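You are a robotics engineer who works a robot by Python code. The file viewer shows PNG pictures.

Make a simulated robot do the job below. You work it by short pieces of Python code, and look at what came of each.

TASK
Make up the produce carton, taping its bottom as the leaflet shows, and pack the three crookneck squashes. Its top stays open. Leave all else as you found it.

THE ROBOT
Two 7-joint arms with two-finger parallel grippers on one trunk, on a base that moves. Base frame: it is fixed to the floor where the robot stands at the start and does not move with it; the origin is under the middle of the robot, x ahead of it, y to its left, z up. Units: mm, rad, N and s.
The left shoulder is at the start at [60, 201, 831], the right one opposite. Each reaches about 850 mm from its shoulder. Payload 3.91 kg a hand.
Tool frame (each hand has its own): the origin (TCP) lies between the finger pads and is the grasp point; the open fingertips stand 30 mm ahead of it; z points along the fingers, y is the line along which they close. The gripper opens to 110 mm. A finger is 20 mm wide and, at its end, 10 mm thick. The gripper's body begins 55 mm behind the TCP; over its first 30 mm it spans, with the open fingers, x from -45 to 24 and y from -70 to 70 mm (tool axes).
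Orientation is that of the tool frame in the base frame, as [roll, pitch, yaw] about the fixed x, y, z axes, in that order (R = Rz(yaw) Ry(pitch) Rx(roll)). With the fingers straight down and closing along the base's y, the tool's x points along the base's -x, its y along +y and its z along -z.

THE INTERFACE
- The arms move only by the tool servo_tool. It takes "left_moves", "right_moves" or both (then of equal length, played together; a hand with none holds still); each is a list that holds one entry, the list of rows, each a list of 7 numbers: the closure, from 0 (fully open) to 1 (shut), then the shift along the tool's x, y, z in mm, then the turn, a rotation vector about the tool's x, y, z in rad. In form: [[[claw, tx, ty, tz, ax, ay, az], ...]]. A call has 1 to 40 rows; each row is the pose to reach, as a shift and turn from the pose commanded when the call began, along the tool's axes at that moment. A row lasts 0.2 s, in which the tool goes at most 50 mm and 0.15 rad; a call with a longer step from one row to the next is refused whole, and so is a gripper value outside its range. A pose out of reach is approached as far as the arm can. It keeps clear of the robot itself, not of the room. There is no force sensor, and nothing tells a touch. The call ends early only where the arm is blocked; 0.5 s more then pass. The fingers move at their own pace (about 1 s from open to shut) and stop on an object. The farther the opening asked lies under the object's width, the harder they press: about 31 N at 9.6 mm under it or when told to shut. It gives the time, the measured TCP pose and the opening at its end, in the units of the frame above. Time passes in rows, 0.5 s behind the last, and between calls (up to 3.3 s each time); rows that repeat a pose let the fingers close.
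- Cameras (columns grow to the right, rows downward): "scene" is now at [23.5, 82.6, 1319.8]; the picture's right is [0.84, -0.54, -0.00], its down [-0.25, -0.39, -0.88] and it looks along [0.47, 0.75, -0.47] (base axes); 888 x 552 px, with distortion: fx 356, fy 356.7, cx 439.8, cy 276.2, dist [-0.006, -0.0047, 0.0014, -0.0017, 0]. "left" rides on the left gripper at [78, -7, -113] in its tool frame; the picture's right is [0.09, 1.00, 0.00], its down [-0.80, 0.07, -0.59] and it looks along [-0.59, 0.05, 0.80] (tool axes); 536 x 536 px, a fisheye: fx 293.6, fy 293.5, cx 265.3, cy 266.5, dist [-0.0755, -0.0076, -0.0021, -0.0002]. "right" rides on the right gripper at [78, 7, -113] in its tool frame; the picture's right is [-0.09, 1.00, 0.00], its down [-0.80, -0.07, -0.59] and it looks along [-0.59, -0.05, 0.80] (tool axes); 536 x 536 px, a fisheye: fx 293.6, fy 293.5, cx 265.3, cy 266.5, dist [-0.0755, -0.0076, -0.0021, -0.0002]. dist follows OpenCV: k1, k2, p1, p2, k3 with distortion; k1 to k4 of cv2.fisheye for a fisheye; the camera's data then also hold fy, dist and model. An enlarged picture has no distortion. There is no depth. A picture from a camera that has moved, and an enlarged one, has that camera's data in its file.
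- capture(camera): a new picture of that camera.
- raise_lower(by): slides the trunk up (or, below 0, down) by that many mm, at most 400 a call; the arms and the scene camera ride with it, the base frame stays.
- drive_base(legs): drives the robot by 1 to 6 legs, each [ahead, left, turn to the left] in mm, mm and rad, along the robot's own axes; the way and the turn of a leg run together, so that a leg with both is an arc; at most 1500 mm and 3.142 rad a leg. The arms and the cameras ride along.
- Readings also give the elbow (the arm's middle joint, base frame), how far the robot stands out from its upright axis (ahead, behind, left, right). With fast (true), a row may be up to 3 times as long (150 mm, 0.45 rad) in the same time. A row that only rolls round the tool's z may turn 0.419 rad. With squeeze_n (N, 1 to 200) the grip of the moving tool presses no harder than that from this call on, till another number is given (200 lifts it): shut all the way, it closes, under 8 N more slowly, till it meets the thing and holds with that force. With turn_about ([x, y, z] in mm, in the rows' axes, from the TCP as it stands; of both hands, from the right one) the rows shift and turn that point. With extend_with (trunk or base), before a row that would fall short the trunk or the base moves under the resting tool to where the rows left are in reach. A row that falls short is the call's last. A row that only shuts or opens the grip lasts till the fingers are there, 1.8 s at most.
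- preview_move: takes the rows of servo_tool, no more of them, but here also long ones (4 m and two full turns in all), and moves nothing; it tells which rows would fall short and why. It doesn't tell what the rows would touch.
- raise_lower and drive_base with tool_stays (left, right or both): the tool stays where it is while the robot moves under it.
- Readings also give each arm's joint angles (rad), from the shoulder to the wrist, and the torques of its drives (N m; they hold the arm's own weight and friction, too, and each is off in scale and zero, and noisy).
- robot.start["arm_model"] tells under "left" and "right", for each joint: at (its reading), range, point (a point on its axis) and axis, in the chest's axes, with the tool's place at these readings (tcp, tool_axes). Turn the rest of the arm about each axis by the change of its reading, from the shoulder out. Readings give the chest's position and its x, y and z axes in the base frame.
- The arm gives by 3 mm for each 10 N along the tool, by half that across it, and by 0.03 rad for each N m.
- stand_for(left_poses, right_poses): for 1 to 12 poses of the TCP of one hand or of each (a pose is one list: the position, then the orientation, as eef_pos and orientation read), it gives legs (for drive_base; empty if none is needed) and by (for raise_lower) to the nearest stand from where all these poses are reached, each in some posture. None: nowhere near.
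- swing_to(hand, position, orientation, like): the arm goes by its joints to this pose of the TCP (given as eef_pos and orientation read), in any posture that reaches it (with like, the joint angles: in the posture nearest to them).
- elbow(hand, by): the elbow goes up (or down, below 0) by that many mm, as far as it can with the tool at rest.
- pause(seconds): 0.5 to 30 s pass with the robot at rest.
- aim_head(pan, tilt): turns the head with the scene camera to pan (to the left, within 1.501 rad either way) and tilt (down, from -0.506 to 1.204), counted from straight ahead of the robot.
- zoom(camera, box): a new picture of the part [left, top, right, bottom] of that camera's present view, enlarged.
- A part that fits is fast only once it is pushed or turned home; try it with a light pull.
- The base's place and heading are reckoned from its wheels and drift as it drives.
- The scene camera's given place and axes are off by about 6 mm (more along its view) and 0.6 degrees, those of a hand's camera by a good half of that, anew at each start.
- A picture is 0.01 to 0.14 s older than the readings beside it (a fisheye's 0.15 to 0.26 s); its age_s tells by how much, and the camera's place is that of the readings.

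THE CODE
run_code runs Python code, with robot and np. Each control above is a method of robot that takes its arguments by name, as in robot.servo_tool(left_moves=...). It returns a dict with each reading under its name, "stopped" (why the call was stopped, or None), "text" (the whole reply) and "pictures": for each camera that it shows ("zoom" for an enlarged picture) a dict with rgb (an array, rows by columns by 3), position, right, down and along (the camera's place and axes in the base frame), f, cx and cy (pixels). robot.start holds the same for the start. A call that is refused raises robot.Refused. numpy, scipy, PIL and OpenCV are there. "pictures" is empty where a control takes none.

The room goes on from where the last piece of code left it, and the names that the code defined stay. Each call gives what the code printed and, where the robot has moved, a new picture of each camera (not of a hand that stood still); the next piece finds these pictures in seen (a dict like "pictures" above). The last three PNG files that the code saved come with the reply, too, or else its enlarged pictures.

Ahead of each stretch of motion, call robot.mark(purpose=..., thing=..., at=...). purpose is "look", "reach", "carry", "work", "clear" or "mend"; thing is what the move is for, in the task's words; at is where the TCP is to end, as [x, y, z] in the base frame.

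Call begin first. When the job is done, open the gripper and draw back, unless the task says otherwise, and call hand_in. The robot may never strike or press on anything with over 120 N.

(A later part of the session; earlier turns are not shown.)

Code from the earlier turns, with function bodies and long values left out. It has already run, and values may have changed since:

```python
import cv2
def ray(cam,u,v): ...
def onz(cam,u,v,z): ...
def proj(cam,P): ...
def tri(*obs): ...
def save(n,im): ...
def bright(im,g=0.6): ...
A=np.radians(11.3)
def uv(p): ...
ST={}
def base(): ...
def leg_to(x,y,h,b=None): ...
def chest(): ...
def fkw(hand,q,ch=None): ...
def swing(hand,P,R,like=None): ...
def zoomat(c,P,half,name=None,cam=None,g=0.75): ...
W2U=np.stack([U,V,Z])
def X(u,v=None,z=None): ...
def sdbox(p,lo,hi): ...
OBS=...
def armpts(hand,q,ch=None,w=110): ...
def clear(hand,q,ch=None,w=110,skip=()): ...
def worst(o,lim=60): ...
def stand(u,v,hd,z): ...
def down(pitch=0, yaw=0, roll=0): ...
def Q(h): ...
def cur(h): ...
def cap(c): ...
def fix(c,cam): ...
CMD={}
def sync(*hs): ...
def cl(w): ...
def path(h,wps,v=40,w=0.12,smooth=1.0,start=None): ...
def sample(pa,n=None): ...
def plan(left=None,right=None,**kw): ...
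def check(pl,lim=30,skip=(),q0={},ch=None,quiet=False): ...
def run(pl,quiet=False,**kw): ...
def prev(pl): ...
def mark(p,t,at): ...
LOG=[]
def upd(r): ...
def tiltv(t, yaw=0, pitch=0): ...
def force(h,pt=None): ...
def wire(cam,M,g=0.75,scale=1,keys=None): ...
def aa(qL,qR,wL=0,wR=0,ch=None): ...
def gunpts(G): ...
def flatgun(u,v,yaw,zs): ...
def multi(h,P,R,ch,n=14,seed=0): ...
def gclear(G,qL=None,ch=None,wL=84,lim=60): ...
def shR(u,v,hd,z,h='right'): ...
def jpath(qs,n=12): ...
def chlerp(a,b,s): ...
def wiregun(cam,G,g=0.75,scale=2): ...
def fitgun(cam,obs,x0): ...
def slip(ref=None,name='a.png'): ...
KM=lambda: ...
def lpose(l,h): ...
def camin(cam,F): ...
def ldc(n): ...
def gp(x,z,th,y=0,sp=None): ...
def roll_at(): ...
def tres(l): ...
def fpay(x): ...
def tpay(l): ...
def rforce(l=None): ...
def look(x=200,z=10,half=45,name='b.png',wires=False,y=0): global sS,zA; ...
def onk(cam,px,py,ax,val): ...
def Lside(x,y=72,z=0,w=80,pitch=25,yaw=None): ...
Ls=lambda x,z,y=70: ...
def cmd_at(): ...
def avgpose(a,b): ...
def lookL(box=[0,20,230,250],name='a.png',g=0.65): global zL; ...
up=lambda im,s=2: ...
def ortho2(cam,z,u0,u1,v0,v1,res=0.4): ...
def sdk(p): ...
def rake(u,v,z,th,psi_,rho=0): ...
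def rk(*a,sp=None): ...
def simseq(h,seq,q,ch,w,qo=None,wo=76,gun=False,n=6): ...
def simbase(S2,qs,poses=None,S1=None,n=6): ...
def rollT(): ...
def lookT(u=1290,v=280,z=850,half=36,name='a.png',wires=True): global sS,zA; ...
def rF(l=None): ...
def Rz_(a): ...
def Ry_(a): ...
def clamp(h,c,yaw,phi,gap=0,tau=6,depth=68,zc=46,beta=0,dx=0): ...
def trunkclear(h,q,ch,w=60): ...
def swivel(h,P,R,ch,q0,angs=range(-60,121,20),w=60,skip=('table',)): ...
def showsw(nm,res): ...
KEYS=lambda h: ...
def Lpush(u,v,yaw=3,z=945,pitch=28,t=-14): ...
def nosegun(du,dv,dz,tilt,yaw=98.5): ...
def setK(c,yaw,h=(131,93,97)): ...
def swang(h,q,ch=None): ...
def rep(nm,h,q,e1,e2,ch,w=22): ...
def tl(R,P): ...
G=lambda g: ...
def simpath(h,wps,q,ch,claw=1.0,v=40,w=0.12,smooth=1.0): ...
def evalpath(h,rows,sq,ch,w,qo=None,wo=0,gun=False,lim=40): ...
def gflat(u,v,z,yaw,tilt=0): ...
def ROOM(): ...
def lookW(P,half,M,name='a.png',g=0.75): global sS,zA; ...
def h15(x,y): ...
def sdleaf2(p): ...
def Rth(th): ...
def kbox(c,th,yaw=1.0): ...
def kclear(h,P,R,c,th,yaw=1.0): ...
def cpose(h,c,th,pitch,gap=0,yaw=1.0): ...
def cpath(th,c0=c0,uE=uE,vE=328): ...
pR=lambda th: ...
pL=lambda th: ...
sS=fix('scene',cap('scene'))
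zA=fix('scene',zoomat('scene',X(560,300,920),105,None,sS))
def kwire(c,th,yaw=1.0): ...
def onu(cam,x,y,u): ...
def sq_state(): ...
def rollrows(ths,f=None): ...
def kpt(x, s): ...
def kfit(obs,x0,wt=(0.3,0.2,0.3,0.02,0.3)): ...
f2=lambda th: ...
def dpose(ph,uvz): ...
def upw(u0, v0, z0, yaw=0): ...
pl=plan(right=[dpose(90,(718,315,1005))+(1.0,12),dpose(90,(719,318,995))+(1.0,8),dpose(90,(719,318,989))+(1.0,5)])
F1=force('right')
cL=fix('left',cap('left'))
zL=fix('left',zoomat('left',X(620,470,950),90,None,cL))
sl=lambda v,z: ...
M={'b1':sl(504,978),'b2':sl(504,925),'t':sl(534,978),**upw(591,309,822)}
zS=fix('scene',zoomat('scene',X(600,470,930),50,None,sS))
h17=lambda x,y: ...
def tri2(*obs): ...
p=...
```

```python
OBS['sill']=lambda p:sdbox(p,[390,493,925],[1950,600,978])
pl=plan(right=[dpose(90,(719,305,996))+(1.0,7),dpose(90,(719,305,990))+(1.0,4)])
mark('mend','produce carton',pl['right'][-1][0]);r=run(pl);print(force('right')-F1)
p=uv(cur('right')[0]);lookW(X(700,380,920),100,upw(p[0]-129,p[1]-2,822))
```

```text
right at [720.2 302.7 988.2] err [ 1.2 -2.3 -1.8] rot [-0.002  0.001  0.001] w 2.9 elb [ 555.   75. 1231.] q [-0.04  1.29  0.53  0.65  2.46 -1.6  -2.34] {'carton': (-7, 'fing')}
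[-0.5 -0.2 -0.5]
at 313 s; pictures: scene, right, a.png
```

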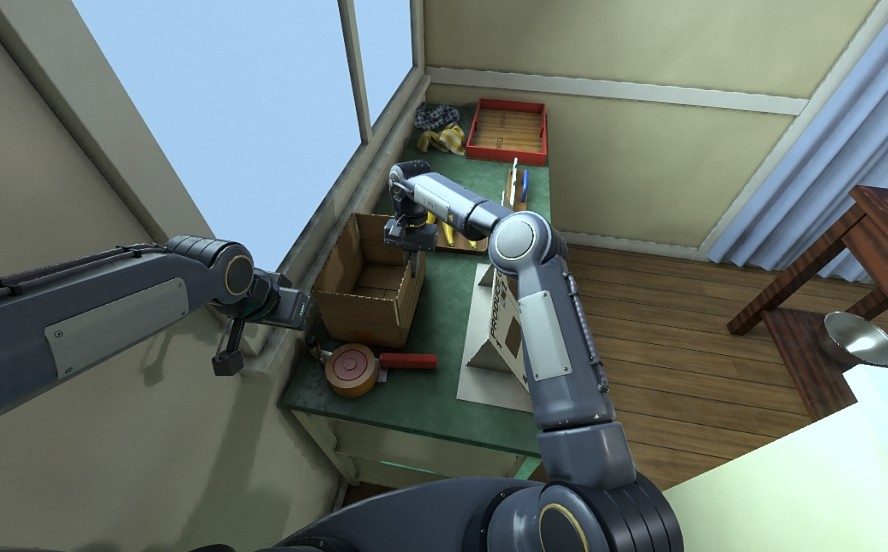

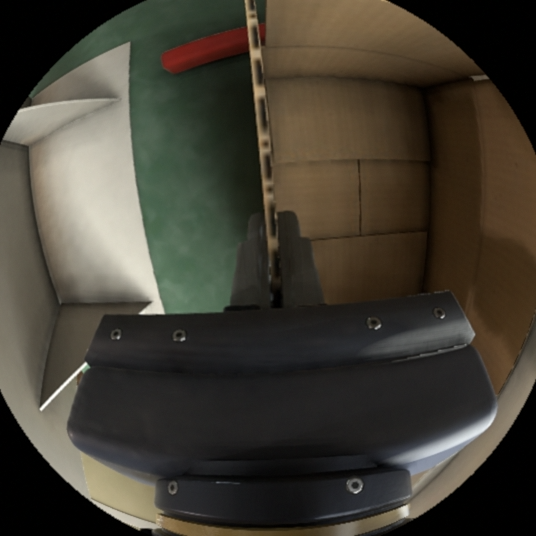

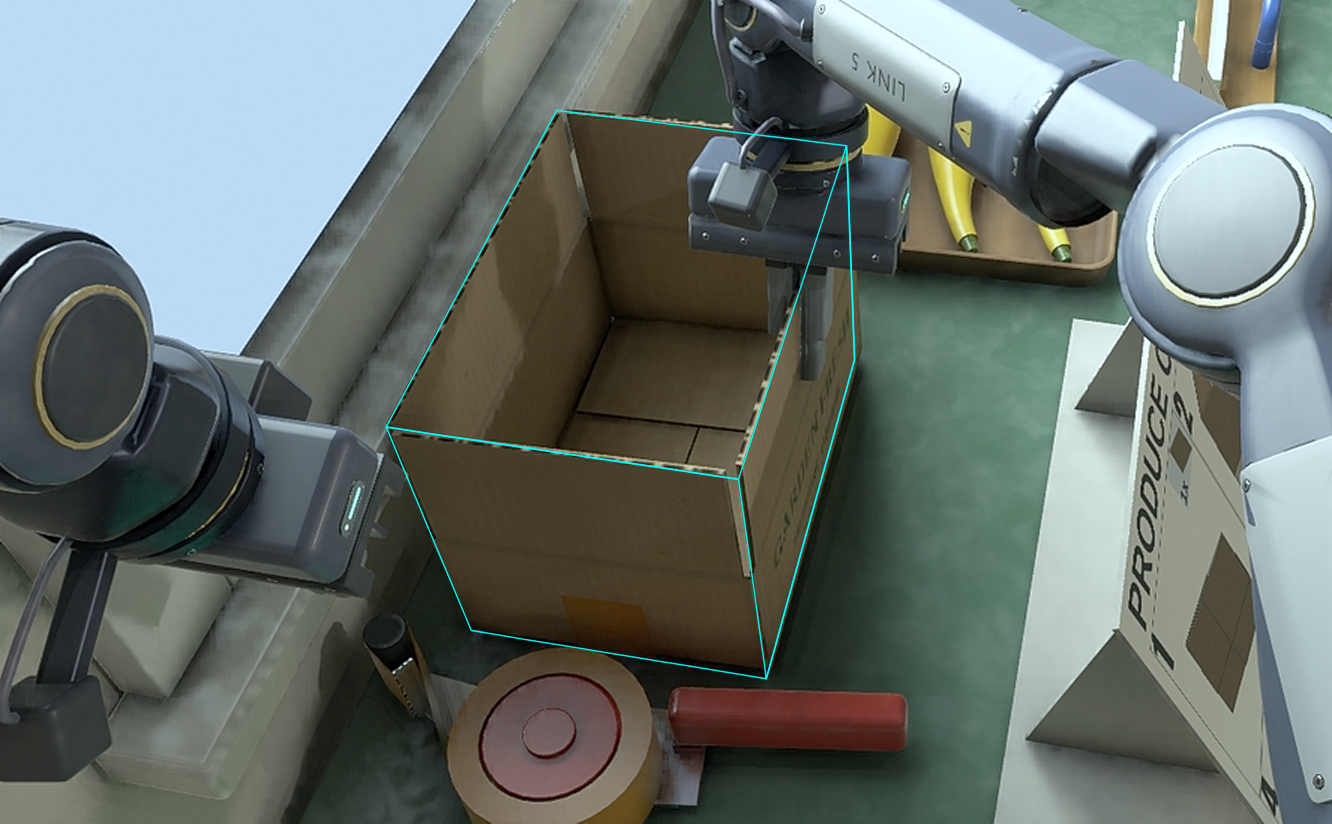

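```python
P,R=CMD['right'];P=P-[0,0,1.5]
setK((591+128.5,300.5+91.5,919),0,(128.5,91.5,97))
rows=[(P,R,1.0),(P,R,cl(30))]
CMDs=(P,R,cl(30))
rows+=sample(path('right',[(X(719,305,1030),down(-10,0),cl(30),22),(X(722,290,1090),down(2,0),cl(60),35)],start=CMDs))
pl={'right':rows};check(pl,lim=25)
mark('clear','produce carton',rows[-1][0]);r=run(pl)
so=np.array([L['stands out'] for L in LOG if 'stands out' in L]);print(so.min(0),robot.start.get('stands out'))
lookW(X(850,300,880),80,upw(591,300.5,822))
```

```text
right 8 rows; ikerr 0.0 0.0 q [-0.08  1.    0.51  0.91  2.36 -1.47 -2.21] elb [ 528.   41. 1318.] {'carton': (-29, 'fing', 1)}
arm-arm (157, 'body', 'cam', 7)
right at [ 723.6  287.6 1087.5] err [ 1.6 -2.4 -2.5] rot [ 0.     0.002 -0.002] w 60.0 elb [ 525.   39. 1319.] q [-0.08  0.99  0.49  0.92  2.38 -1.46 -2.22] {}
[436. 287. 287. 287.] [438.0, 287.0, 529.0, 332.0]
at 316 s; pictures: scene, right, a.png
```

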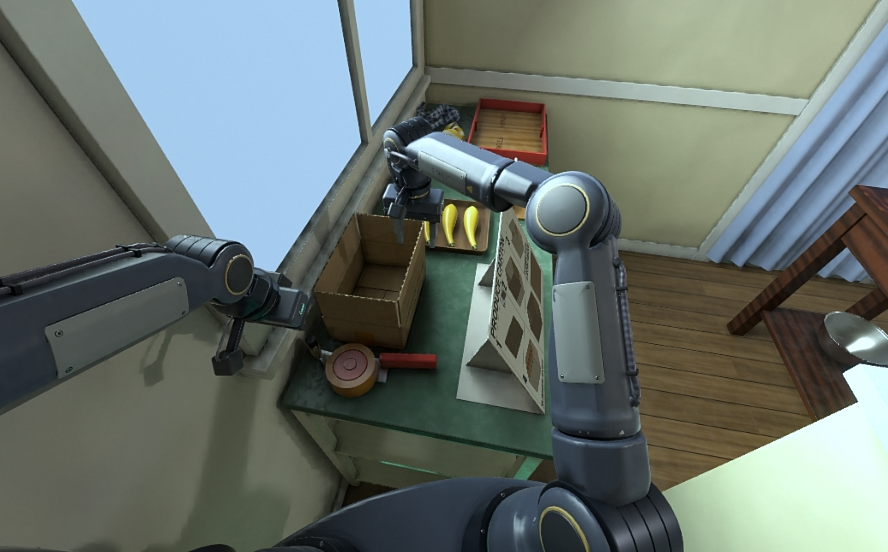

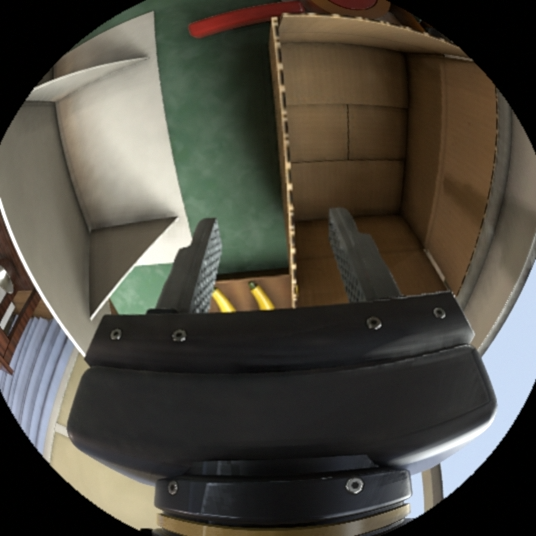

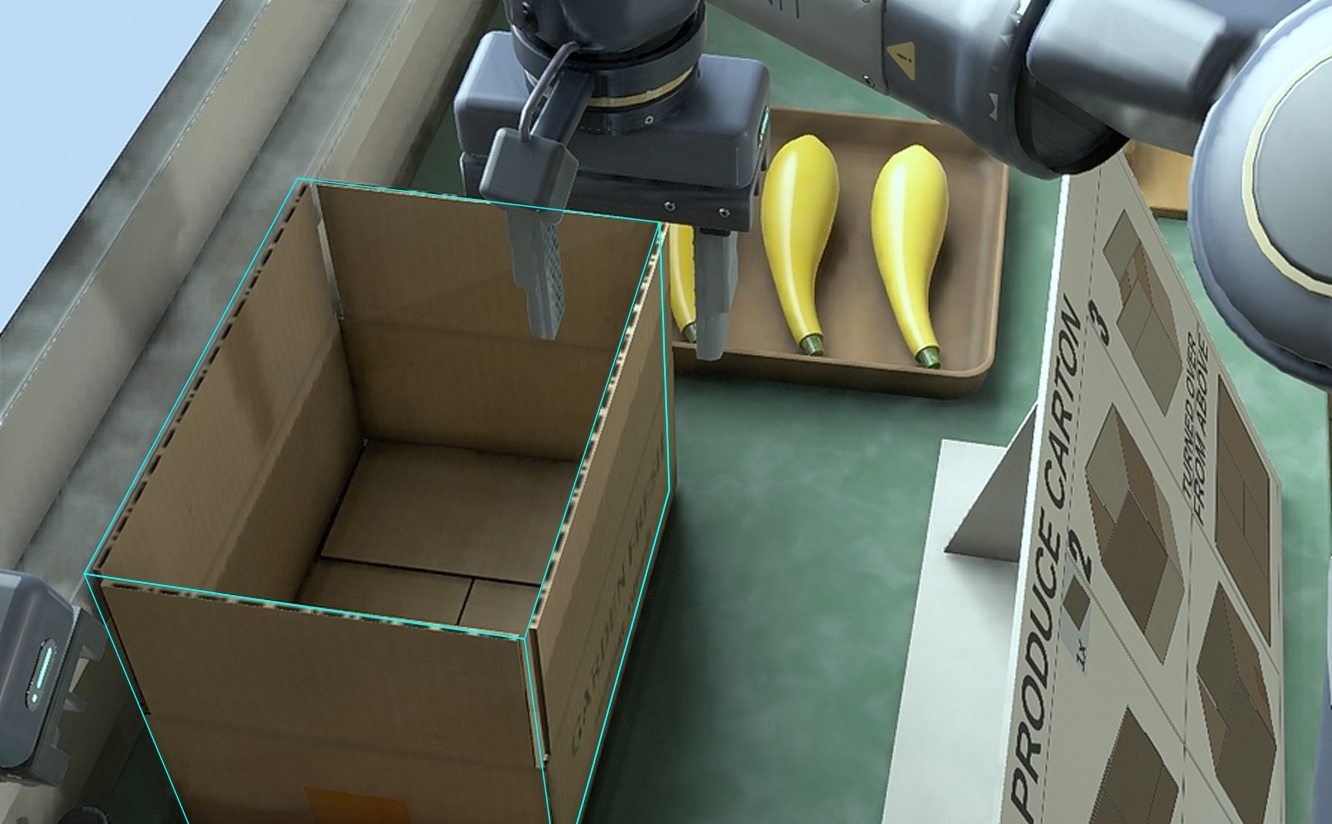

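```python
print('M',[uv(onz(zA,*h15(*p),z_)).round().tolist() for p,z_ in[((810,135),856),((762,205),850),((839,185),850),((772,280),843),((815,280),843),((812,337),833),((814,356),831)]])
print('R',[uv(onz(zA,*h15(*p),z_)).round().tolist() for p,z_ in[((918,145),856),((871,215),850),((948,197),850),((884,290),843),((927,290),843),((928,349),833),((931,368),831)]])
print('tray',[uv(onz(zA,*h15(*p),850)).round().tolist() for p in[(700,350),(950,376),(997,330),(1008,170),(800,108),(930,122)]])
setK((591+128.5,299+91.5,919),0,(128.5,92,97))
ch=chest();q0=Q('right')
for tgt,pp,yy in [((850,270,1100),35,15),((820,260,1110),30,15),((800,250,1120),30,15)]:
    P1,R1=X(*tgt),down(pp,yy);rs=swivel('right',P1,R1,ch,np.array([-0.3,0.9,-0.3,1.2,0.0,0.7,0.0]),[10,20],60)
    for r_ in rs:
        qg=r_[3];out=[]
        for s in np.linspace(0,1,7):
            q=q0+(qg-q0)*s;P,R,pts,_=fkw('right',q,ch);out.append(uv(P).round().astype(int).tolist()+[min(v[0] for v in clear('right',q,ch,60).values()),aa(Q('left'),q,0,60)[0]])
        print(tgt,r_[0],qg.round(2),out[1:-1])
S3=stand(135,185,80,1140);Sm=stand(125,140,52,1140)
qs=simbase(Sm,{'left':Q('left'),'right':qg});qs=simbase(S3,qs,None,Sm);print([swang(h,qs[h],S3) for h in qs],[trunkclear(h,qs[h],S3) for h in qs],aa(qs['left'],qs['right'],0,60,S3))
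```

```text
M [[1139.0, 266.0, 856.0], [1070.0, 286.0, 850.0], [1099.0, 241.0, 850.0], [1009.0, 269.0, 843.0], [1014.0, 243.0, 843.0], [974.0, 239.0, 833.0], [961.0, 235.0, 831.0]]
R [[1141.0, 196.0, 856.0], [1073.0, 217.0, 850.0], [1100.0, 171.0, 850.0], [1013.0, 201.0, 843.0], [1018.0, 175.0, 843.0], [977.0, 169.0, 833.0], [963.0, 165.0, 831.0]]
tray [[934.0, 299.0, 850.0], [939.0, 153.0, 850.0], [982.0, 130.0, 850.0], [1134.0, 136.0, 850.0], [1174.0, 278.0, 850.0], [1175.0, 191.0, 850.0]]
(850, 270, 1100) 10 [-0.29  0.92 -0.22  1.   -0.46  0.72  0.49] [[842, 273, 1121, 82, 211], [908, 297, 1194, 130, 211], [910, 353, 1240, 137, 212], [878, 394, 1217, 94, 214], [852, 370, 1148, 103, 218]]
(850, 270, 1100) 20 [-0.19  0.92 -0.01  1.   -0.69  0.77  0.6 ] [[846, 274, 1126, 90, 214], [911, 301, 1206, 139, 216], [907, 360, 1253, 129, 218], [869, 402, 1225, 86, 222], [844, 374, 1150, 101, 226]]
(820, 260, 1110) 10 [-0.33  0.86 -0.24  1.07 -0.41  0.8   0.46] [[839, 277, 1125, 86, 210], [900, 305, 1201, 138, 209], [896, 362, 1248, 127, 210], [857, 399, 1225, 88, 213], [826, 368, 1156, 105, 217]]
(820, 260, 1110) 20 [-0.21  0.85 -0.01  1.07 -0.63  0.85  0.57] [[843, 278, 1130, 94, 214], [903, 309, 1213, 146, 215], [893, 368, 1261, 121, 218], [848, 406, 1233, 83, 221], [818, 371, 1158, 105, 222]]
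(800, 250, 1120) 10 [-0.36  0.78 -0.26  1.18 -0.42  0.78  0.49] [[835, 277, 1128, 89, 208], [892, 306, 1207, 142, 206], [883, 362, 1254, 127, 207], [842, 396, 1232, 91, 210], [808, 361, 1164, 113, 211]]
(800, 250, 1120) 20 [-0.23  0.77 -0.01  1.18 -0.65  0.83  0.61] [[840, 277, 1134, 96, 213], [895, 308, 1218, 151, 213], [880, 367, 1267, 122, 215], [832, 402, 1239, 86, 217], [799, 364, 1166, 113, 207]]
base left 0.0 [-0.91  0.59 -0.28  1.7  -0.05  0.76 -0.23] [ 107.  375. 1456.] {}
base right 0.0 [ 0.16  0.29 -0.24  1.65 -0.61  0.63  0.59] [ 478.   58. 1439.] {}
base left 0.0 [-1.14  0.83 -0.05  1.44 -0.03  0.85 -0.29] [  99.  358. 1432.] {}
base right 0.0 [ 0.59 -0.08 -0.66  1.86 -0.13  0.5  -0.1 ] [ 441.  169. 1462.] {}
[7, 10] [-32, 68] (97, 'body', 'sh')
at 316 s; pictures: none, as the robot has not moved
```

```python
def boxw(P,R,c,ax,hs,key):
    o={};cs=lambda *s:P+R@(np.array(c)+ax@(np.array(s)*hs))
    o[key+'1']=np.array([cs(-1,-1,-1),cs(1,-1,-1),cs(1,1,-1),cs(-1,1,-1)]);o[key+'2']=np.array([cs(-1,-1,1),cs(1,-1,1),cs(1,1,1),cs(-1,1,1)])
    for i,s in enumerate([(-1,-1),(1,-1),(1,1),(-1,1)]): o[key+'e%d'%i]=np.array([cs(*s,-1),cs(*s,1)])
    return o
def handw(h):
    P,R=cur(h);s=1 if h=='right' else -1;ax=np.array([[-0.09*s,1,0],[-0.8,-0.07*s,-0.59],[-0.59,-0.05*s,0.8]]).T
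    return {**boxw(P,R,np.array([78,7*s,-113])-14*ax[:,2],ax,np.array([16,16,14]),'b'),**boxw(P,R,[0,0,-85],np.eye(3),np.array([24,68,30]),'w')}
sS=fix('scene',cap('scene'))
z1=fix('scene',zoomat('scene',cur('left')[0]+[0,0,90],50,None,sS));z2=fix('scene',zoomat('scene',cur('right')[0]+[0,0,90],40,None,sS))
save('a.png',np.vstack([wire(z1,handw('left'),0.6,1),wire(z2,handw('right'),0.6,1)]))
```

```text
at 316 s; pictures: a.png
```

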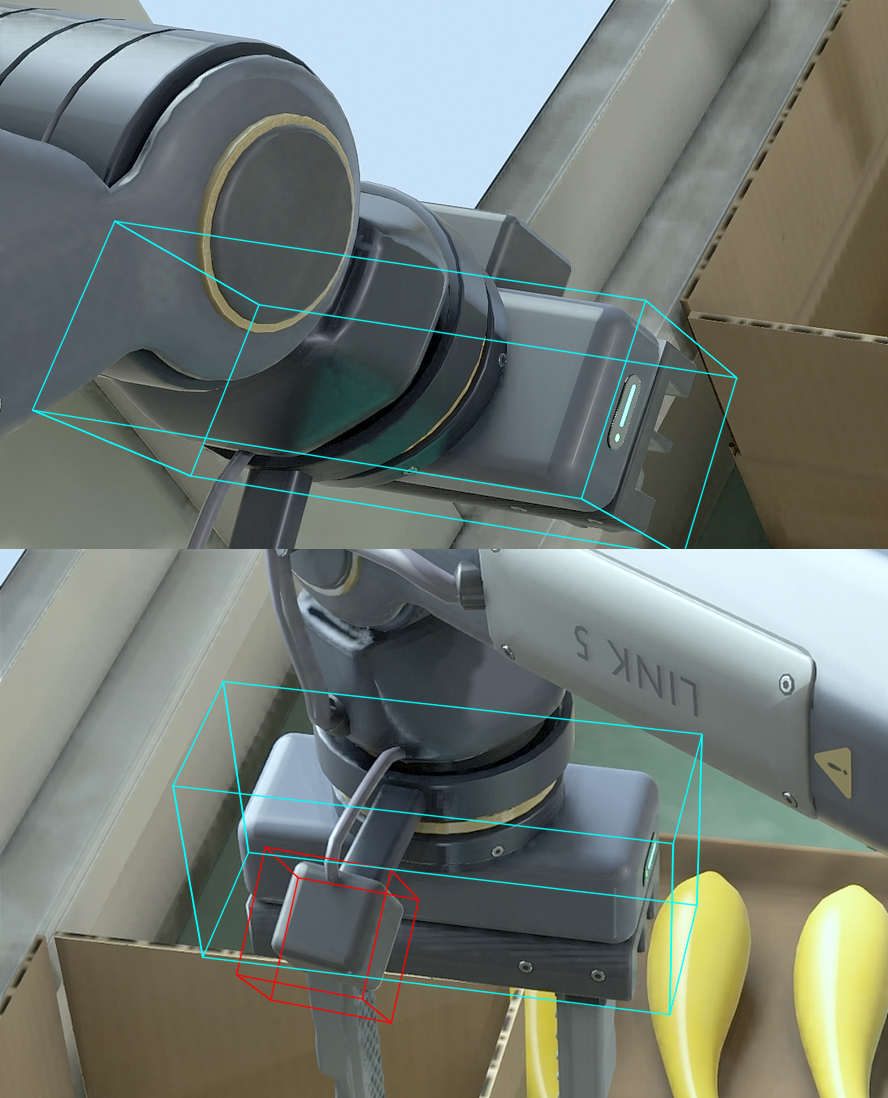

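```python
def gpose(u,v,z,pitch,yaw,tilt=0,d=20):
    R=tiltv(tilt,yaw,pitch);return X(u,v,z)-d*R[:,2],R
KI=dict(u0=595,u1=844,v0=303,v1=479,top=1018)
def hpts(P,R,w):
    pts=[[x,y,z] for x in(-20,20) for y in(-66,0,66) for z in(-55,-100)]+[[-45,y,z] for y in(-22,22) for z in(-58,-100)]
    ax=np.array([[-0.09,1,0],[-0.8,-0.07,-0.59],[-0.59,-0.05,0.8]]).T
    pts+=[np.array([78,7,-113])+ax@[a,b,c] for a in(-14,14) for b in(-14,14) for c in(0,-28)]
    pts+=[[42*np.cos(a),42*np.sin(a),z] for a in np.arange(0,6.28,0.785) for z in(-110,-140,-170,-200,-230)]
    pts+=[[x,s*(w/2+t),z] for x in(-10,10) for s in(-1,1) for t,z in((10,30),(14,0))]
    return (P+np.array(pts,float)@R.T)@W2U.T
def sdshell(p):
    dx=np.maximum(KI['u0']-2-p[:,0],p[:,0]-KI['u1']-2);dy=np.maximum(KI['v0']-2-p[:,1],p[:,1]-KI['v1']-2)
    d=np.abs(np.minimum(np.maximum(dx,dy),0)+np.hypot(np.maximum(dx,0),np.maximum(dy,0)))-2
    return np.where(p[:,2]>KI['top'],np.hypot(np.maximum(d,0),p[:,2]-KI['top']),d)
SQ=[(-107,-27,-16,5),(-94,-23,-14,8),(-57,-7,-5,13.5),(-25,-1,-1,19),(0,0,0,23.5),(20,0,0,24.5),(45,0,0,21),(58,0,0,13)]   # along, across, up, radius from grasp point
def sqclear(P,R,Rg):
    c=uv(P+20*R[:,2]);Rr=W2U@R@Rg.T@W2U.T@Rz_(5);p=c+np.array([s[:3] for s in SQ])@Rr.T;r=np.array([s[3] for s in SQ])
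    return int((sdshell(p)-r).min()),int((p[:,2]-r).min())
def evalE(wps,q,ch,w,Rg=None,qL=None,claw=1.0,quiet=False):
    rows,sq=simpath('right',wps,q,ch,claw);kc=OBS.pop('carton');tr=OBS.pop('tray');o=evalpath('right',rows,sq,ch,w,qL,0,False,30);OBS['carton']=kc;OBS['tray']=tr
    hs=[int(sdshell(hpts(a[0],a[1],w)).min()) for a in rows]
    am=[int((lambda p,r:(sdshell(p[:12]@W2U.T)-r[:12]).min())(*armpts('right',x[0],ch,w))) for x in sq]
    print(len(rows),'err',round(max(x[1] for x in sq),1),'q',sq[-1][0].round(2),'q2min',round(min(x[0][1] for x in sq),2),'sw',swang('right',sq[-1][0],ch),o,'hand',min(hs),np.argmin(hs),'arm',min(am),np.argmin(am),('sq',min(sqclear(a[0],a[1],Rg)[0] for a in rows),sqclear(*rows[-1][:2],Rg)) if Rg is not None else '')
    return sq[-1][0]
S3=stand(135,205,74,1140);Sm=stand(125,145,52,1140)
P1,R1=gpose(865,270,1085,35,10);qg=swivel('right',P1,R1,ch,np.array([-0.3,0.9,-0.3,1.2,0.0,0.7,0.0]),[15],60)[0][3]
qs=simbase(Sm,{'left':Q('left'),'right':qg});qs=simbase(S3,qs,None,Sm);print([swang(h,qs[h],S3) for h in qs],[trunkclear(h,qs[h],S3) for h in qs],aa(qs['left'],qs['right'],0,60,S3))
q=qs['right']
for nm,g,t0,vp,t1 in [('L',(1066,333,850),12,439,22),('M',(1068,263,850),0,390,0),('R',(1070,193,850),-12,343,-22)]:
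    print(nm);Pg=gpose(*g,28,5,t0);g=np.array(g,float)
    q=evalE([gpose(*(g+[-55,-3-t0*1.5,110]),30,5,t0),Pg],q,S3,60,None,qs['left'])
    q=evalE([gpose(*(g+[-25,-t0*0.8,70]),28,5,t0),gpose(985,(g[1]+vp)/2-20,1035,28,3,t0),gpose(900,vp-12,1068,26,0,(t0+t1)/2),gpose(775,vp-3,1066,21,-3,t1),gpose(762,vp,1000,20,-3,t1),gpose(764,vp,856,20,-3,t1)],q,S3,48,Pg[1],qs['left'])
    q=evalE([gpose(755,vp-t1,950,18,-3,t1),gpose(770,vp-t1*1.5,1055,22,0,t1/2),gpose(880,330,1060,30,5,0)],q,S3,58,None,qs['left'])
```

```text
base left 0.0 [-0.92  0.59 -0.28  1.7  -0.06  0.76 -0.22] [ 107.  378. 1456.] {}
base right 0.0 [ 0.14  0.44 -0.34  1.51 -0.63  0.53  0.7 ] [ 506.  104. 1420.] {}
base left 0.0 [-1.15  0.77 -0.1   1.53 -0.03  0.81 -0.21] [ 100.  377. 1442.] {}
base right 0.0 [ 0.75  0.11 -0.39  1.76 -0.19  0.36  0.09] [ 487.  193. 1447.] {}
[6, 6] [-32, 86] (98, 'body', 'sh')
L
11 err 0.0 q [ 1.14  1.17 -0.11  0.49  0.22  0.68 -0.06] q2min 0.13 sw 2 {'table': (9, 'fing', 10)} hand 8 6 arm 29 10 
19 err 0.0 q [ 0.83  0.65 -0.06  1.88 -0.04 -0.14  0.51] q2min 0.19 sw 11 {'table': (12, 'fing', 18), 'sill': (14, 'body', 17)} hand 0 15 arm 11 18 ('sq', 8, (9, 828))
11 err 0.0 q [ 0.69  0.27 -0.32  1.6  -0.42  0.5   0.5 ] q2min 0.17 sw 6 {'sill': (15, 'body', 0), 'table': (16, 'fing', 0)} hand 0 0 arm 13 0 
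M
10 err 0.0 q [ 1.21  1.13 -0.02  0.55 -0.13  0.65  0.03] q2min 0.29 sw 6 {'table': (16, 'fing', 9)} hand 28 4 arm 48 9 
19 err 0.0 q [ 0.43  0.7  -0.5   1.83 -0.77  0.17  1.32] q2min 0.21 sw -4 {'table': (22, 'fing', 0)} hand 17 16 arm 40 18 ('sq', 8, (9, 828))
11 err 0.0 q [ 0.73  0.27 -0.27  1.6  -0.45  0.51  0.52] q2min 0.2 sw 7 {'table': (28, 'fing', 0)} hand 16 1 arm 43 0 
R
11 err 0.0 q [ 1.23  1.12 -0.1   0.58 -0.3   0.63  0.08] q2min 0.28 sw 1 {'table': (9, 'fing', 10)} hand 38 0 arm 60 10 
19 err 0.0 q [ 0.42  0.77 -0.45  1.74 -0.95  0.58  1.41] q2min 0.31 sw -3 {'table': (12, 'fing', 18), 'aa': (18, 'body', 'ua', 18)} hand 3 13 arm 4 18 ('sq', 8, (9, 828))
11 err 0.0 q [ 0.74  0.27 -0.26  1.6  -0.46  0.51  0.53] q2min 0.24 sw 8 {'table': (15, 'fing', 0), 'aa': (20, 'body', 'ua', 0)} hand 0 0 arm 7 0
at 316 s; pictures: none, as the robot has not moved
```

```python
mark('reach','crookneck squash',P1)
r=swing('right',P1,R1,qg);print(r['stopped'],Q('right').round(2),qg.round(2),uv(cur('right')[0]-P1).round(1),chest()[0][2]);CMD['right']=(P1,R1)
if not r['stopped'] and np.abs(Q('right')-qg).max()<0.6:
    b1=X(125,145,0);b2=X(132,205,0);l1=leg_to(b1[0],b1[1],A+np.radians(52));l2=leg_to(b2[0],b2[1],A+np.radians(74),np.array([b1[0],b1[1],A+np.radians(52)]));print(l1,l2)
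    r=upd(robot.drive_base(legs=[l1,l2],tool_stays='both'));print(r['stopped']);sync()
    r=upd(robot.aim_head(pan=-1.1,tilt=0.8))
    for h in('left','right'): print(h,uv(cur(h)[0]).round(),Q(h).round(2),uv(ST[h+'_elbow']).round(),swang(h,Q(h)),worst(clear(h,Q(h),None,60),40))
    print(uv(np.r_[base()[:2],0]),np.degrees(base()[2]-A),chest()[0][2],uv(fkw('right',Q('right'))[2][1]).round())
    lookW(X(800,300,880),110,{**ROOM(),**upw(591,299,822)})
```

```text
None [-0.24  0.93 -0.1   0.98 -0.65  0.78  0.66] [-0.25  0.94 -0.11  0.97 -0.64  0.79  0.66] [-0.7 -0.1 -1.5] 1139.3
[13.444090111082955, 0.22834536932436042, 0.5217934165124107] [56.98776288587961, 21.13196141397256, 0.38397243543875237]
None
left [ 449.  428. 1119.] [-1.16  0.77 -0.12  1.54 -0.01  0.8  -0.22] [  96.  377. 1442.] 5 {'wall': (39, 'body')}
right [ 855.  269. 1101.] [ 0.74  0.11 -0.41  1.76 -0.17  0.36  0.07] [ 481.  195. 1447.] 6 {}
[134.715 207.22    0.   ] 73.78423257692725 1139.7 [ 348.  207. 1139.]
at 330 s; pictures: scene, right, a.png
```

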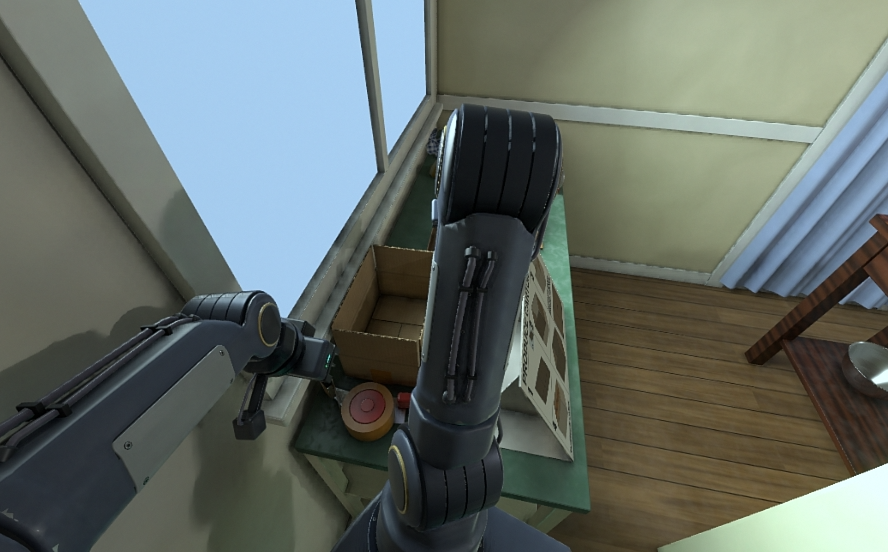

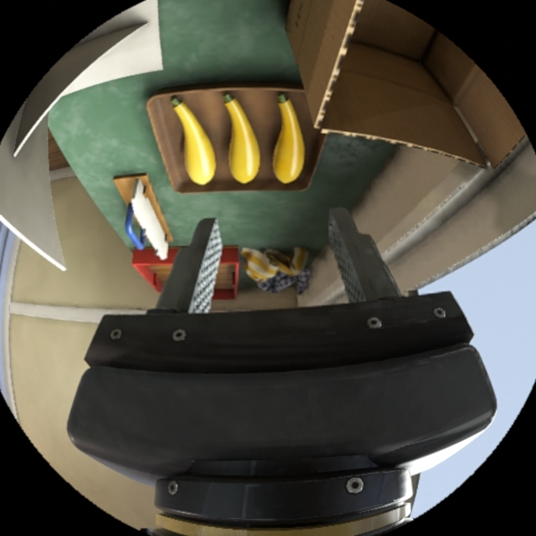

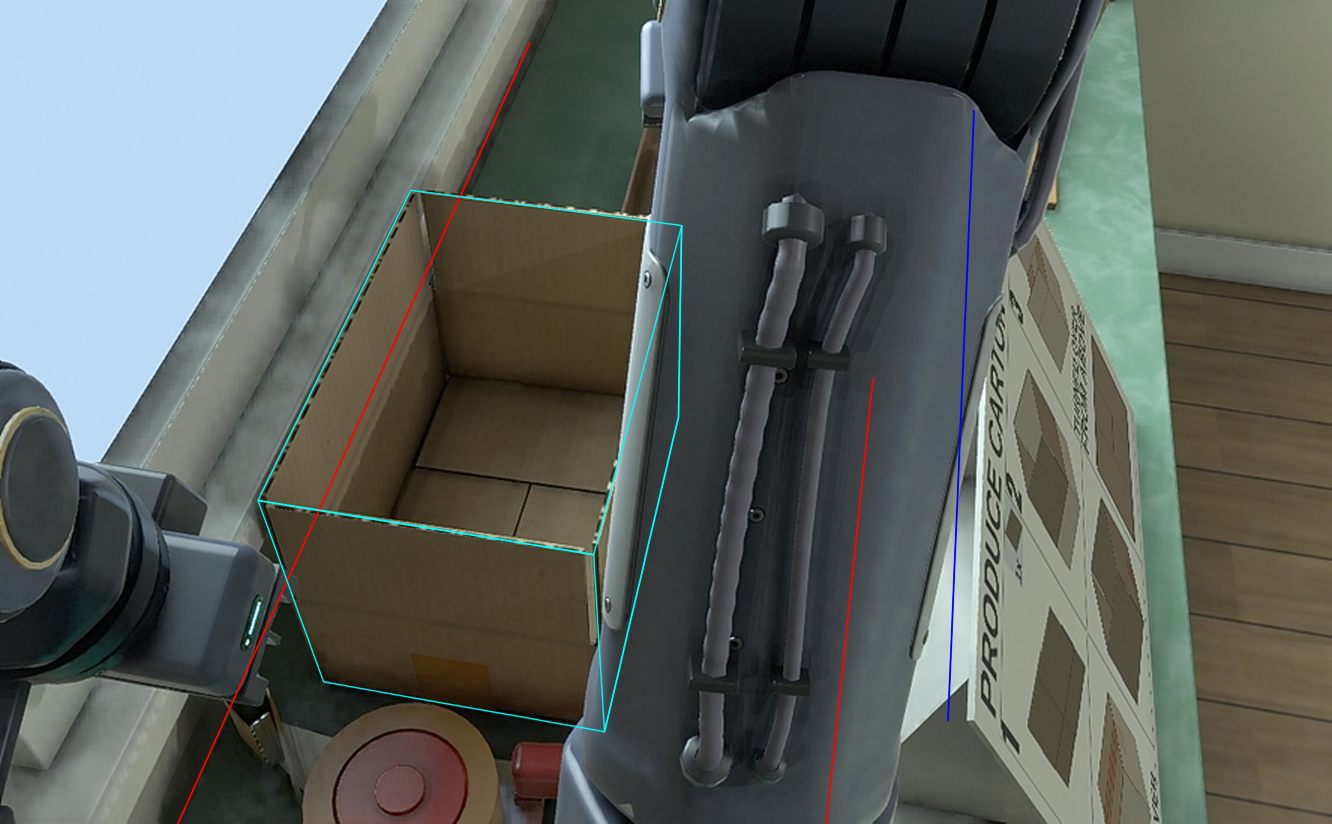

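```python
cR=fix('right',cap('right'));zR1=fix('right',zoomat('right',X(1050,265,845),95,None,cR))
def orth(cam,z,u0,u1,v0,v1,res=0.3,g=0.8,marks=()):
    us=np.arange(u1,u0,-res);vs=np.arange(v1,v0,-res);V,U=np.meshgrid(vs,us)
    pts=np.stack([U,V,0*U+z],-1).reshape(-1,3)@W2U;q=proj(cam,pts).reshape(len(us),len(vs),2).astype(np.float32)
    im=bright(cv2.remap(cam['rgb'],q[...,0],q[...,1],cv2.INTER_CUBIC),g).copy()
    for u in range(int(np.ceil(u0/20))*20,int(u1),20):
        y=int((u1-u)/res);cv2.putText(im,str(u),(2,y+4),0,0.4,(255,255,255))
        for v in range(int(np.ceil(v0/20))*20,int(v1),20): cv2.drawMarker(im,(int((v1-v)/res),y),(0,255,255),0,5)
    for v in range(int(np.ceil(v0/20))*20,int(v1),20): cv2.putText(im,str(v),(int((v1-v)/res)-12,12),0,0.4,(255,255,255))
    for u,v in marks: cv2.circle(im,(int((v1-v)/res),int((u1-u)/res)),4,(255,0,0),1)
    return im
save('a.png',orth(zR1,850,915,1195,115,405,marks=[(1139,266),(1070,286),(1099,241),(1141,196),(1073,217),(1100,171)]));print(uv(zR1['position']).round())
```

```text
[ 727.  249. 1149.]
at 330 s; pictures: a.png
```

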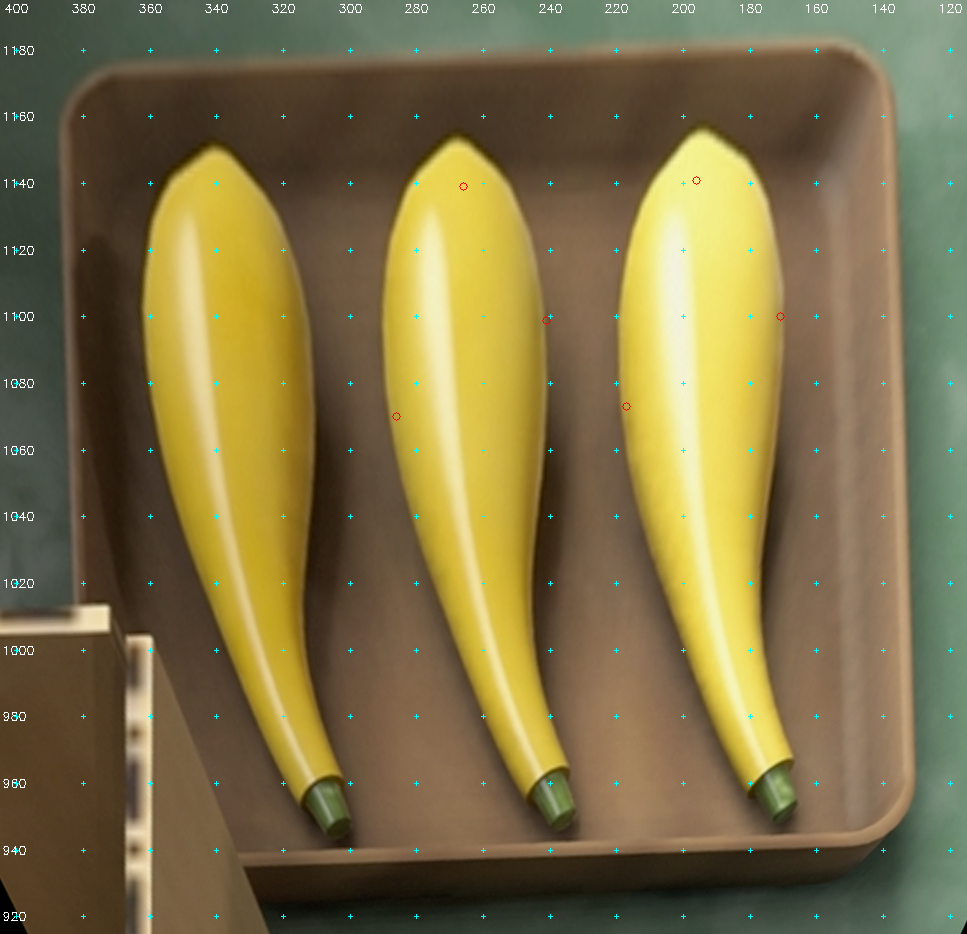

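```python
ch=chest();gL=np.array([1070,334,847.])
wR=[gpose(965,300,1035,31,8,5)+(cl(60),),gpose(*(gL+[-24,-11,72]),28,7.5,9)+(cl(60),30)]
evalE(wR,Q('right'),ch,60,None,Q('left'))
pl=plan(right=wR,left=[(X(408,438,1120),down(20,0),1.0)]);check(pl,lim=25);prev(pl)
mark('reach','crookneck squash',pl['right'][-1][0]);r=run(pl)
cR=fix('right',cap('right'));zR2=fix('right',zoomat('right',X(1040,300,845),135,None,cR));print(uv(zR2['position']).round())
save('a.png',orth(zR2,850,915,1195,115,405))
```

```text
10 err 0.0 q [ 1.1   0.92 -0.15  0.77  0.21  0.65 -0.12] q2min 0.13 sw 1 {} hand 20 7 arm 81 9 
left 10 rows; ikerr 0.0 0.0 q [-1.12  0.66 -0.12  1.69 -0.02  0.76 -0.27] elb [  66.  382. 1455.] {}
right 10 rows; ikerr 0.0 0.0 q [ 1.1   0.92 -0.14  0.77  0.21  0.65 -0.11] elb [ 666.  242. 1249.] {'carton': (17, 'cam', 6)}
arm-arm (95, 'body', 'ua', 3)
every row is in reach
left at [ 406.9  438.1 1119.5] err [-1.1  0.1 -0.5] rot [-0.001  0.002  0.001] w 0.1 elb [  64.  381. 1453.] q [-1.13  0.65 -0.12  1.69 -0.02  0.76 -0.26] {}
right at [1033.2  319.1  935.8] err [-3.9  0.1 -0.6] rot [-0.002 -0.003  0.001] w 60.0 elb [ 662.  246. 1254.] q [ 1.09  0.91 -0.18  0.79  0.26  0.64 -0.14] {'tray': (27, 'fing')}
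[915. 298. 998.]
at 333 s; pictures: scene, right, left, a.png
```

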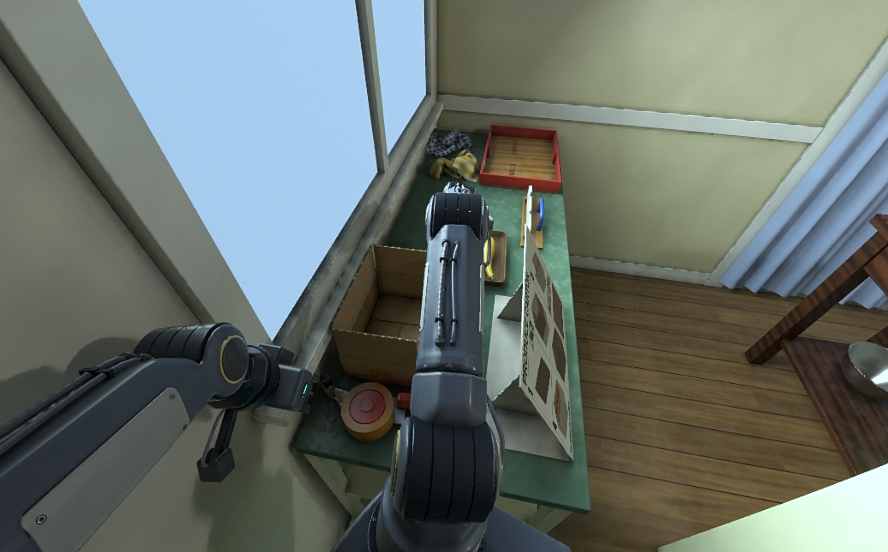

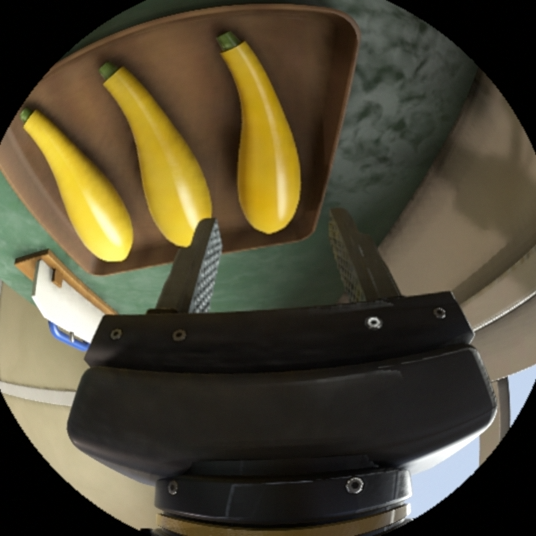

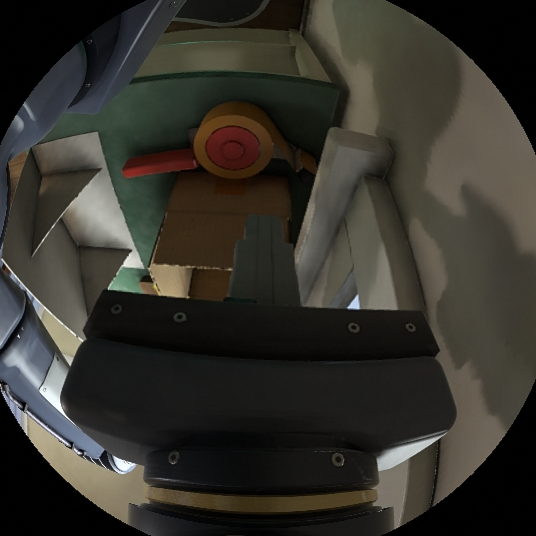

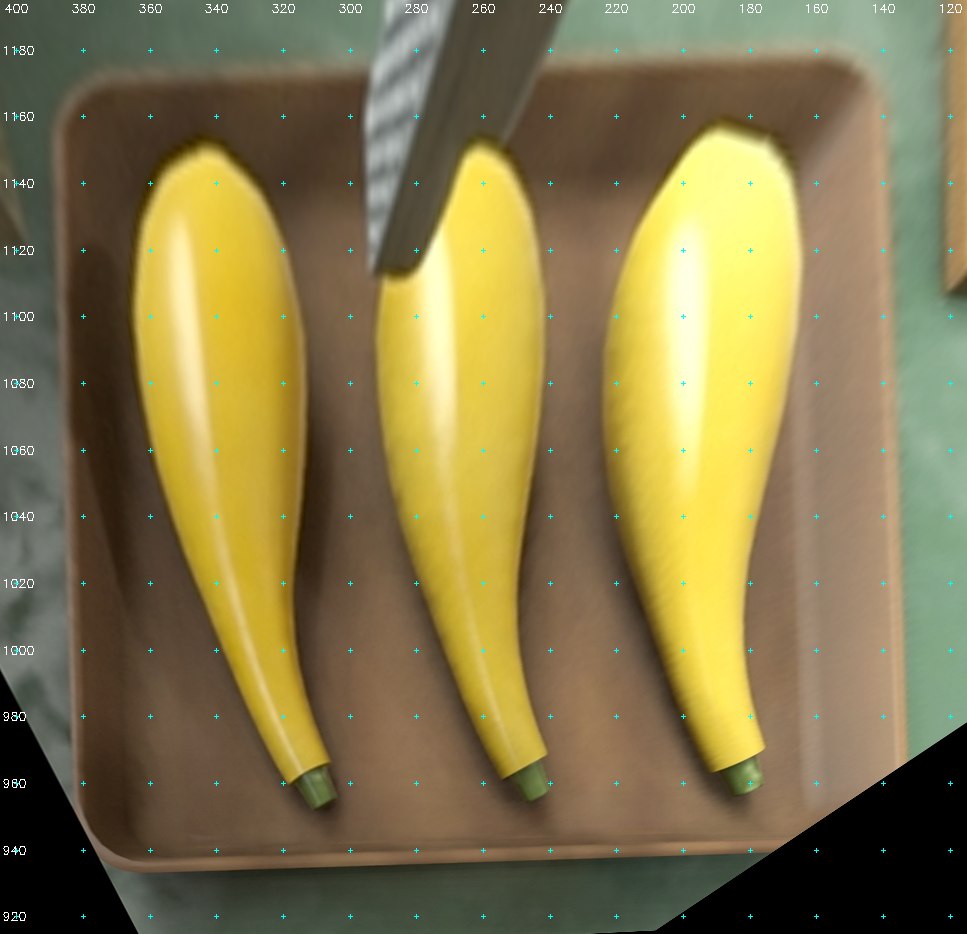

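```python
gL=np.array([1071,335.5,848.5]);PgL=gpose(*gL,28,7.5,9)
pl=plan(right=[gpose(*(gL+[-8,-4.5,26]),28,7.5,9)+(cl(60),25),PgL+(cl(59),12)]);check(pl,lim=12,skip=('tray',))
pl['right']+=[PgL+(1.0,)]
mark('reach','crookneck squash',PgL[0]);r=run(pl,squeeze_n=14);print(force('right'))
c=cap('right');save('a.png',up(bright(c['rgb'],0.8),1.6));REFS=c['rgb']
```

```text
right 7 rows; ikerr 0.0 0.0 q [ 1.11  1.19 -0.19  0.43  0.25  0.71 -0.09] elb [ 682.  255. 1159.] {'table': (9, 'fing', 6)}
arm-arm (96, 'body', 'sh', 0)
right at [1059.3  331.6  867. ] err [-2.7  0.   1.1] rot [-0.004  0.001  0.001] w 45.8 elb [ 681.  256. 1166.] q [ 1.11  1.18 -0.19  0.46  0.25  0.7  -0.1 ] {'table': (12, 'fing'), 'carton': (29, 'fa'), 'tray': (-30, 'fing')}
[0.3 0.2 0.2]
at 336 s; pictures: scene, right, a.png
```

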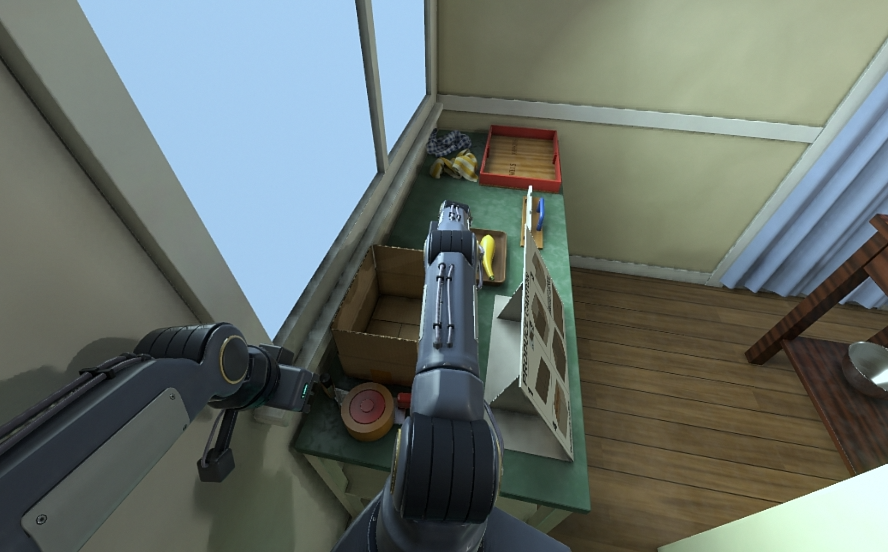

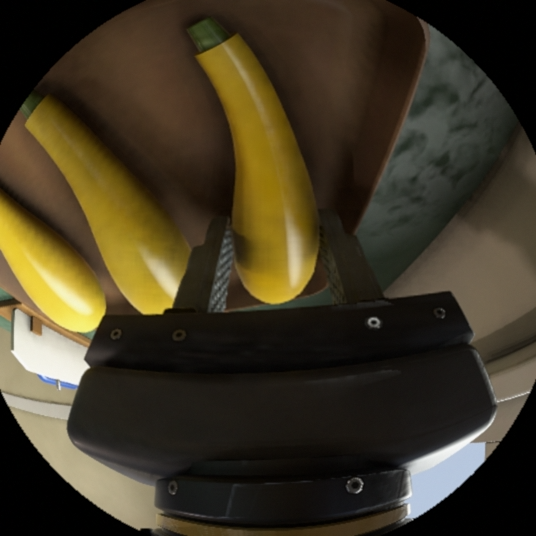

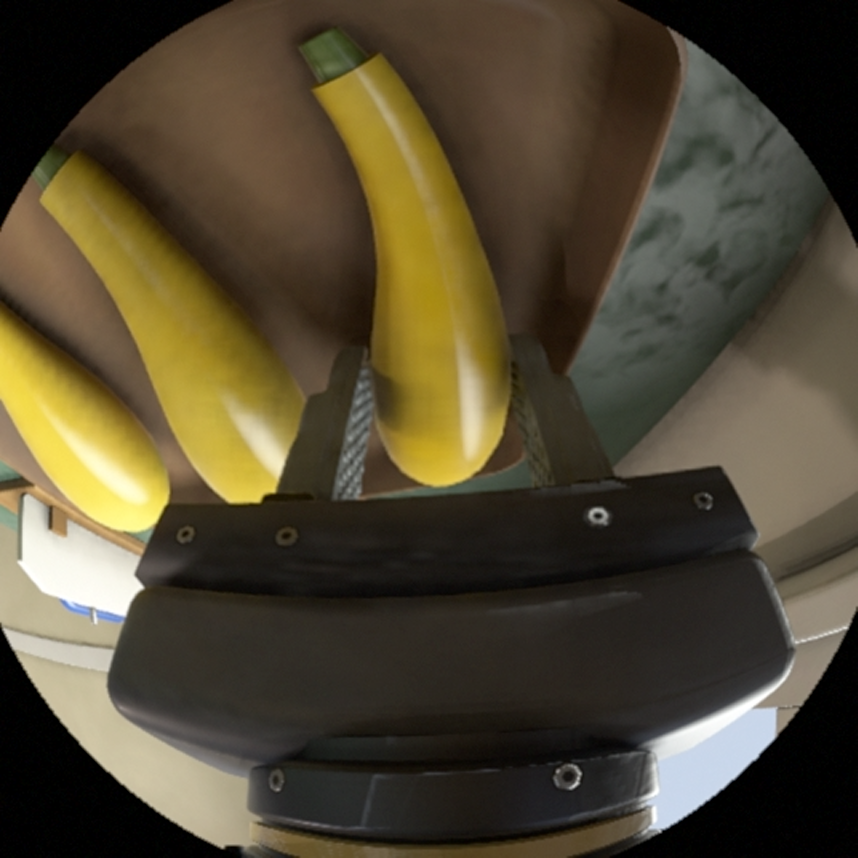

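```python
pl=plan(right=[gpose(*(gL+[-5,-2,25]),28,7.5,9)+(1.0,15),gpose(1040,335,950,28,6,10)+(1.0,30)])
mark('carry','crookneck squash',X(760,434,870));r=run(pl);print(force('right'))
def sqslip(ref,name='a.png'):
    c=cap('right');im=ref.astype(float);m=((im[...,0]>1.7*im[...,2]+25)&(im[...,1]>1.5*im[...,2]+20)).astype(np.uint8)
    out=up(bright(c['rgb'],0.8),1.6).copy()
    for cn in cv2.findContours(m,cv2.RETR_EXTERNAL,cv2.CHAIN_APPROX_NONE)[0]:
        if len(cn)>200: cv2.polylines(out,[(cn*1.6).astype(np.int32)],True,(0,255,255),1)
    save(name,out)
sqslip(REFS)
```

```text
right at [1029.8  330.5  966.5] err [-1.2 -0.5 -0.9] rot [-0.002  0.001  0.003] w 45.8 elb [ 655.  252. 1275.] q [ 1.04  0.85 -0.2   0.83  0.24  0.67 -0.08] {}
[-0.1 -0.2  0.7]
at 338 s; pictures: scene, right, a.png
```

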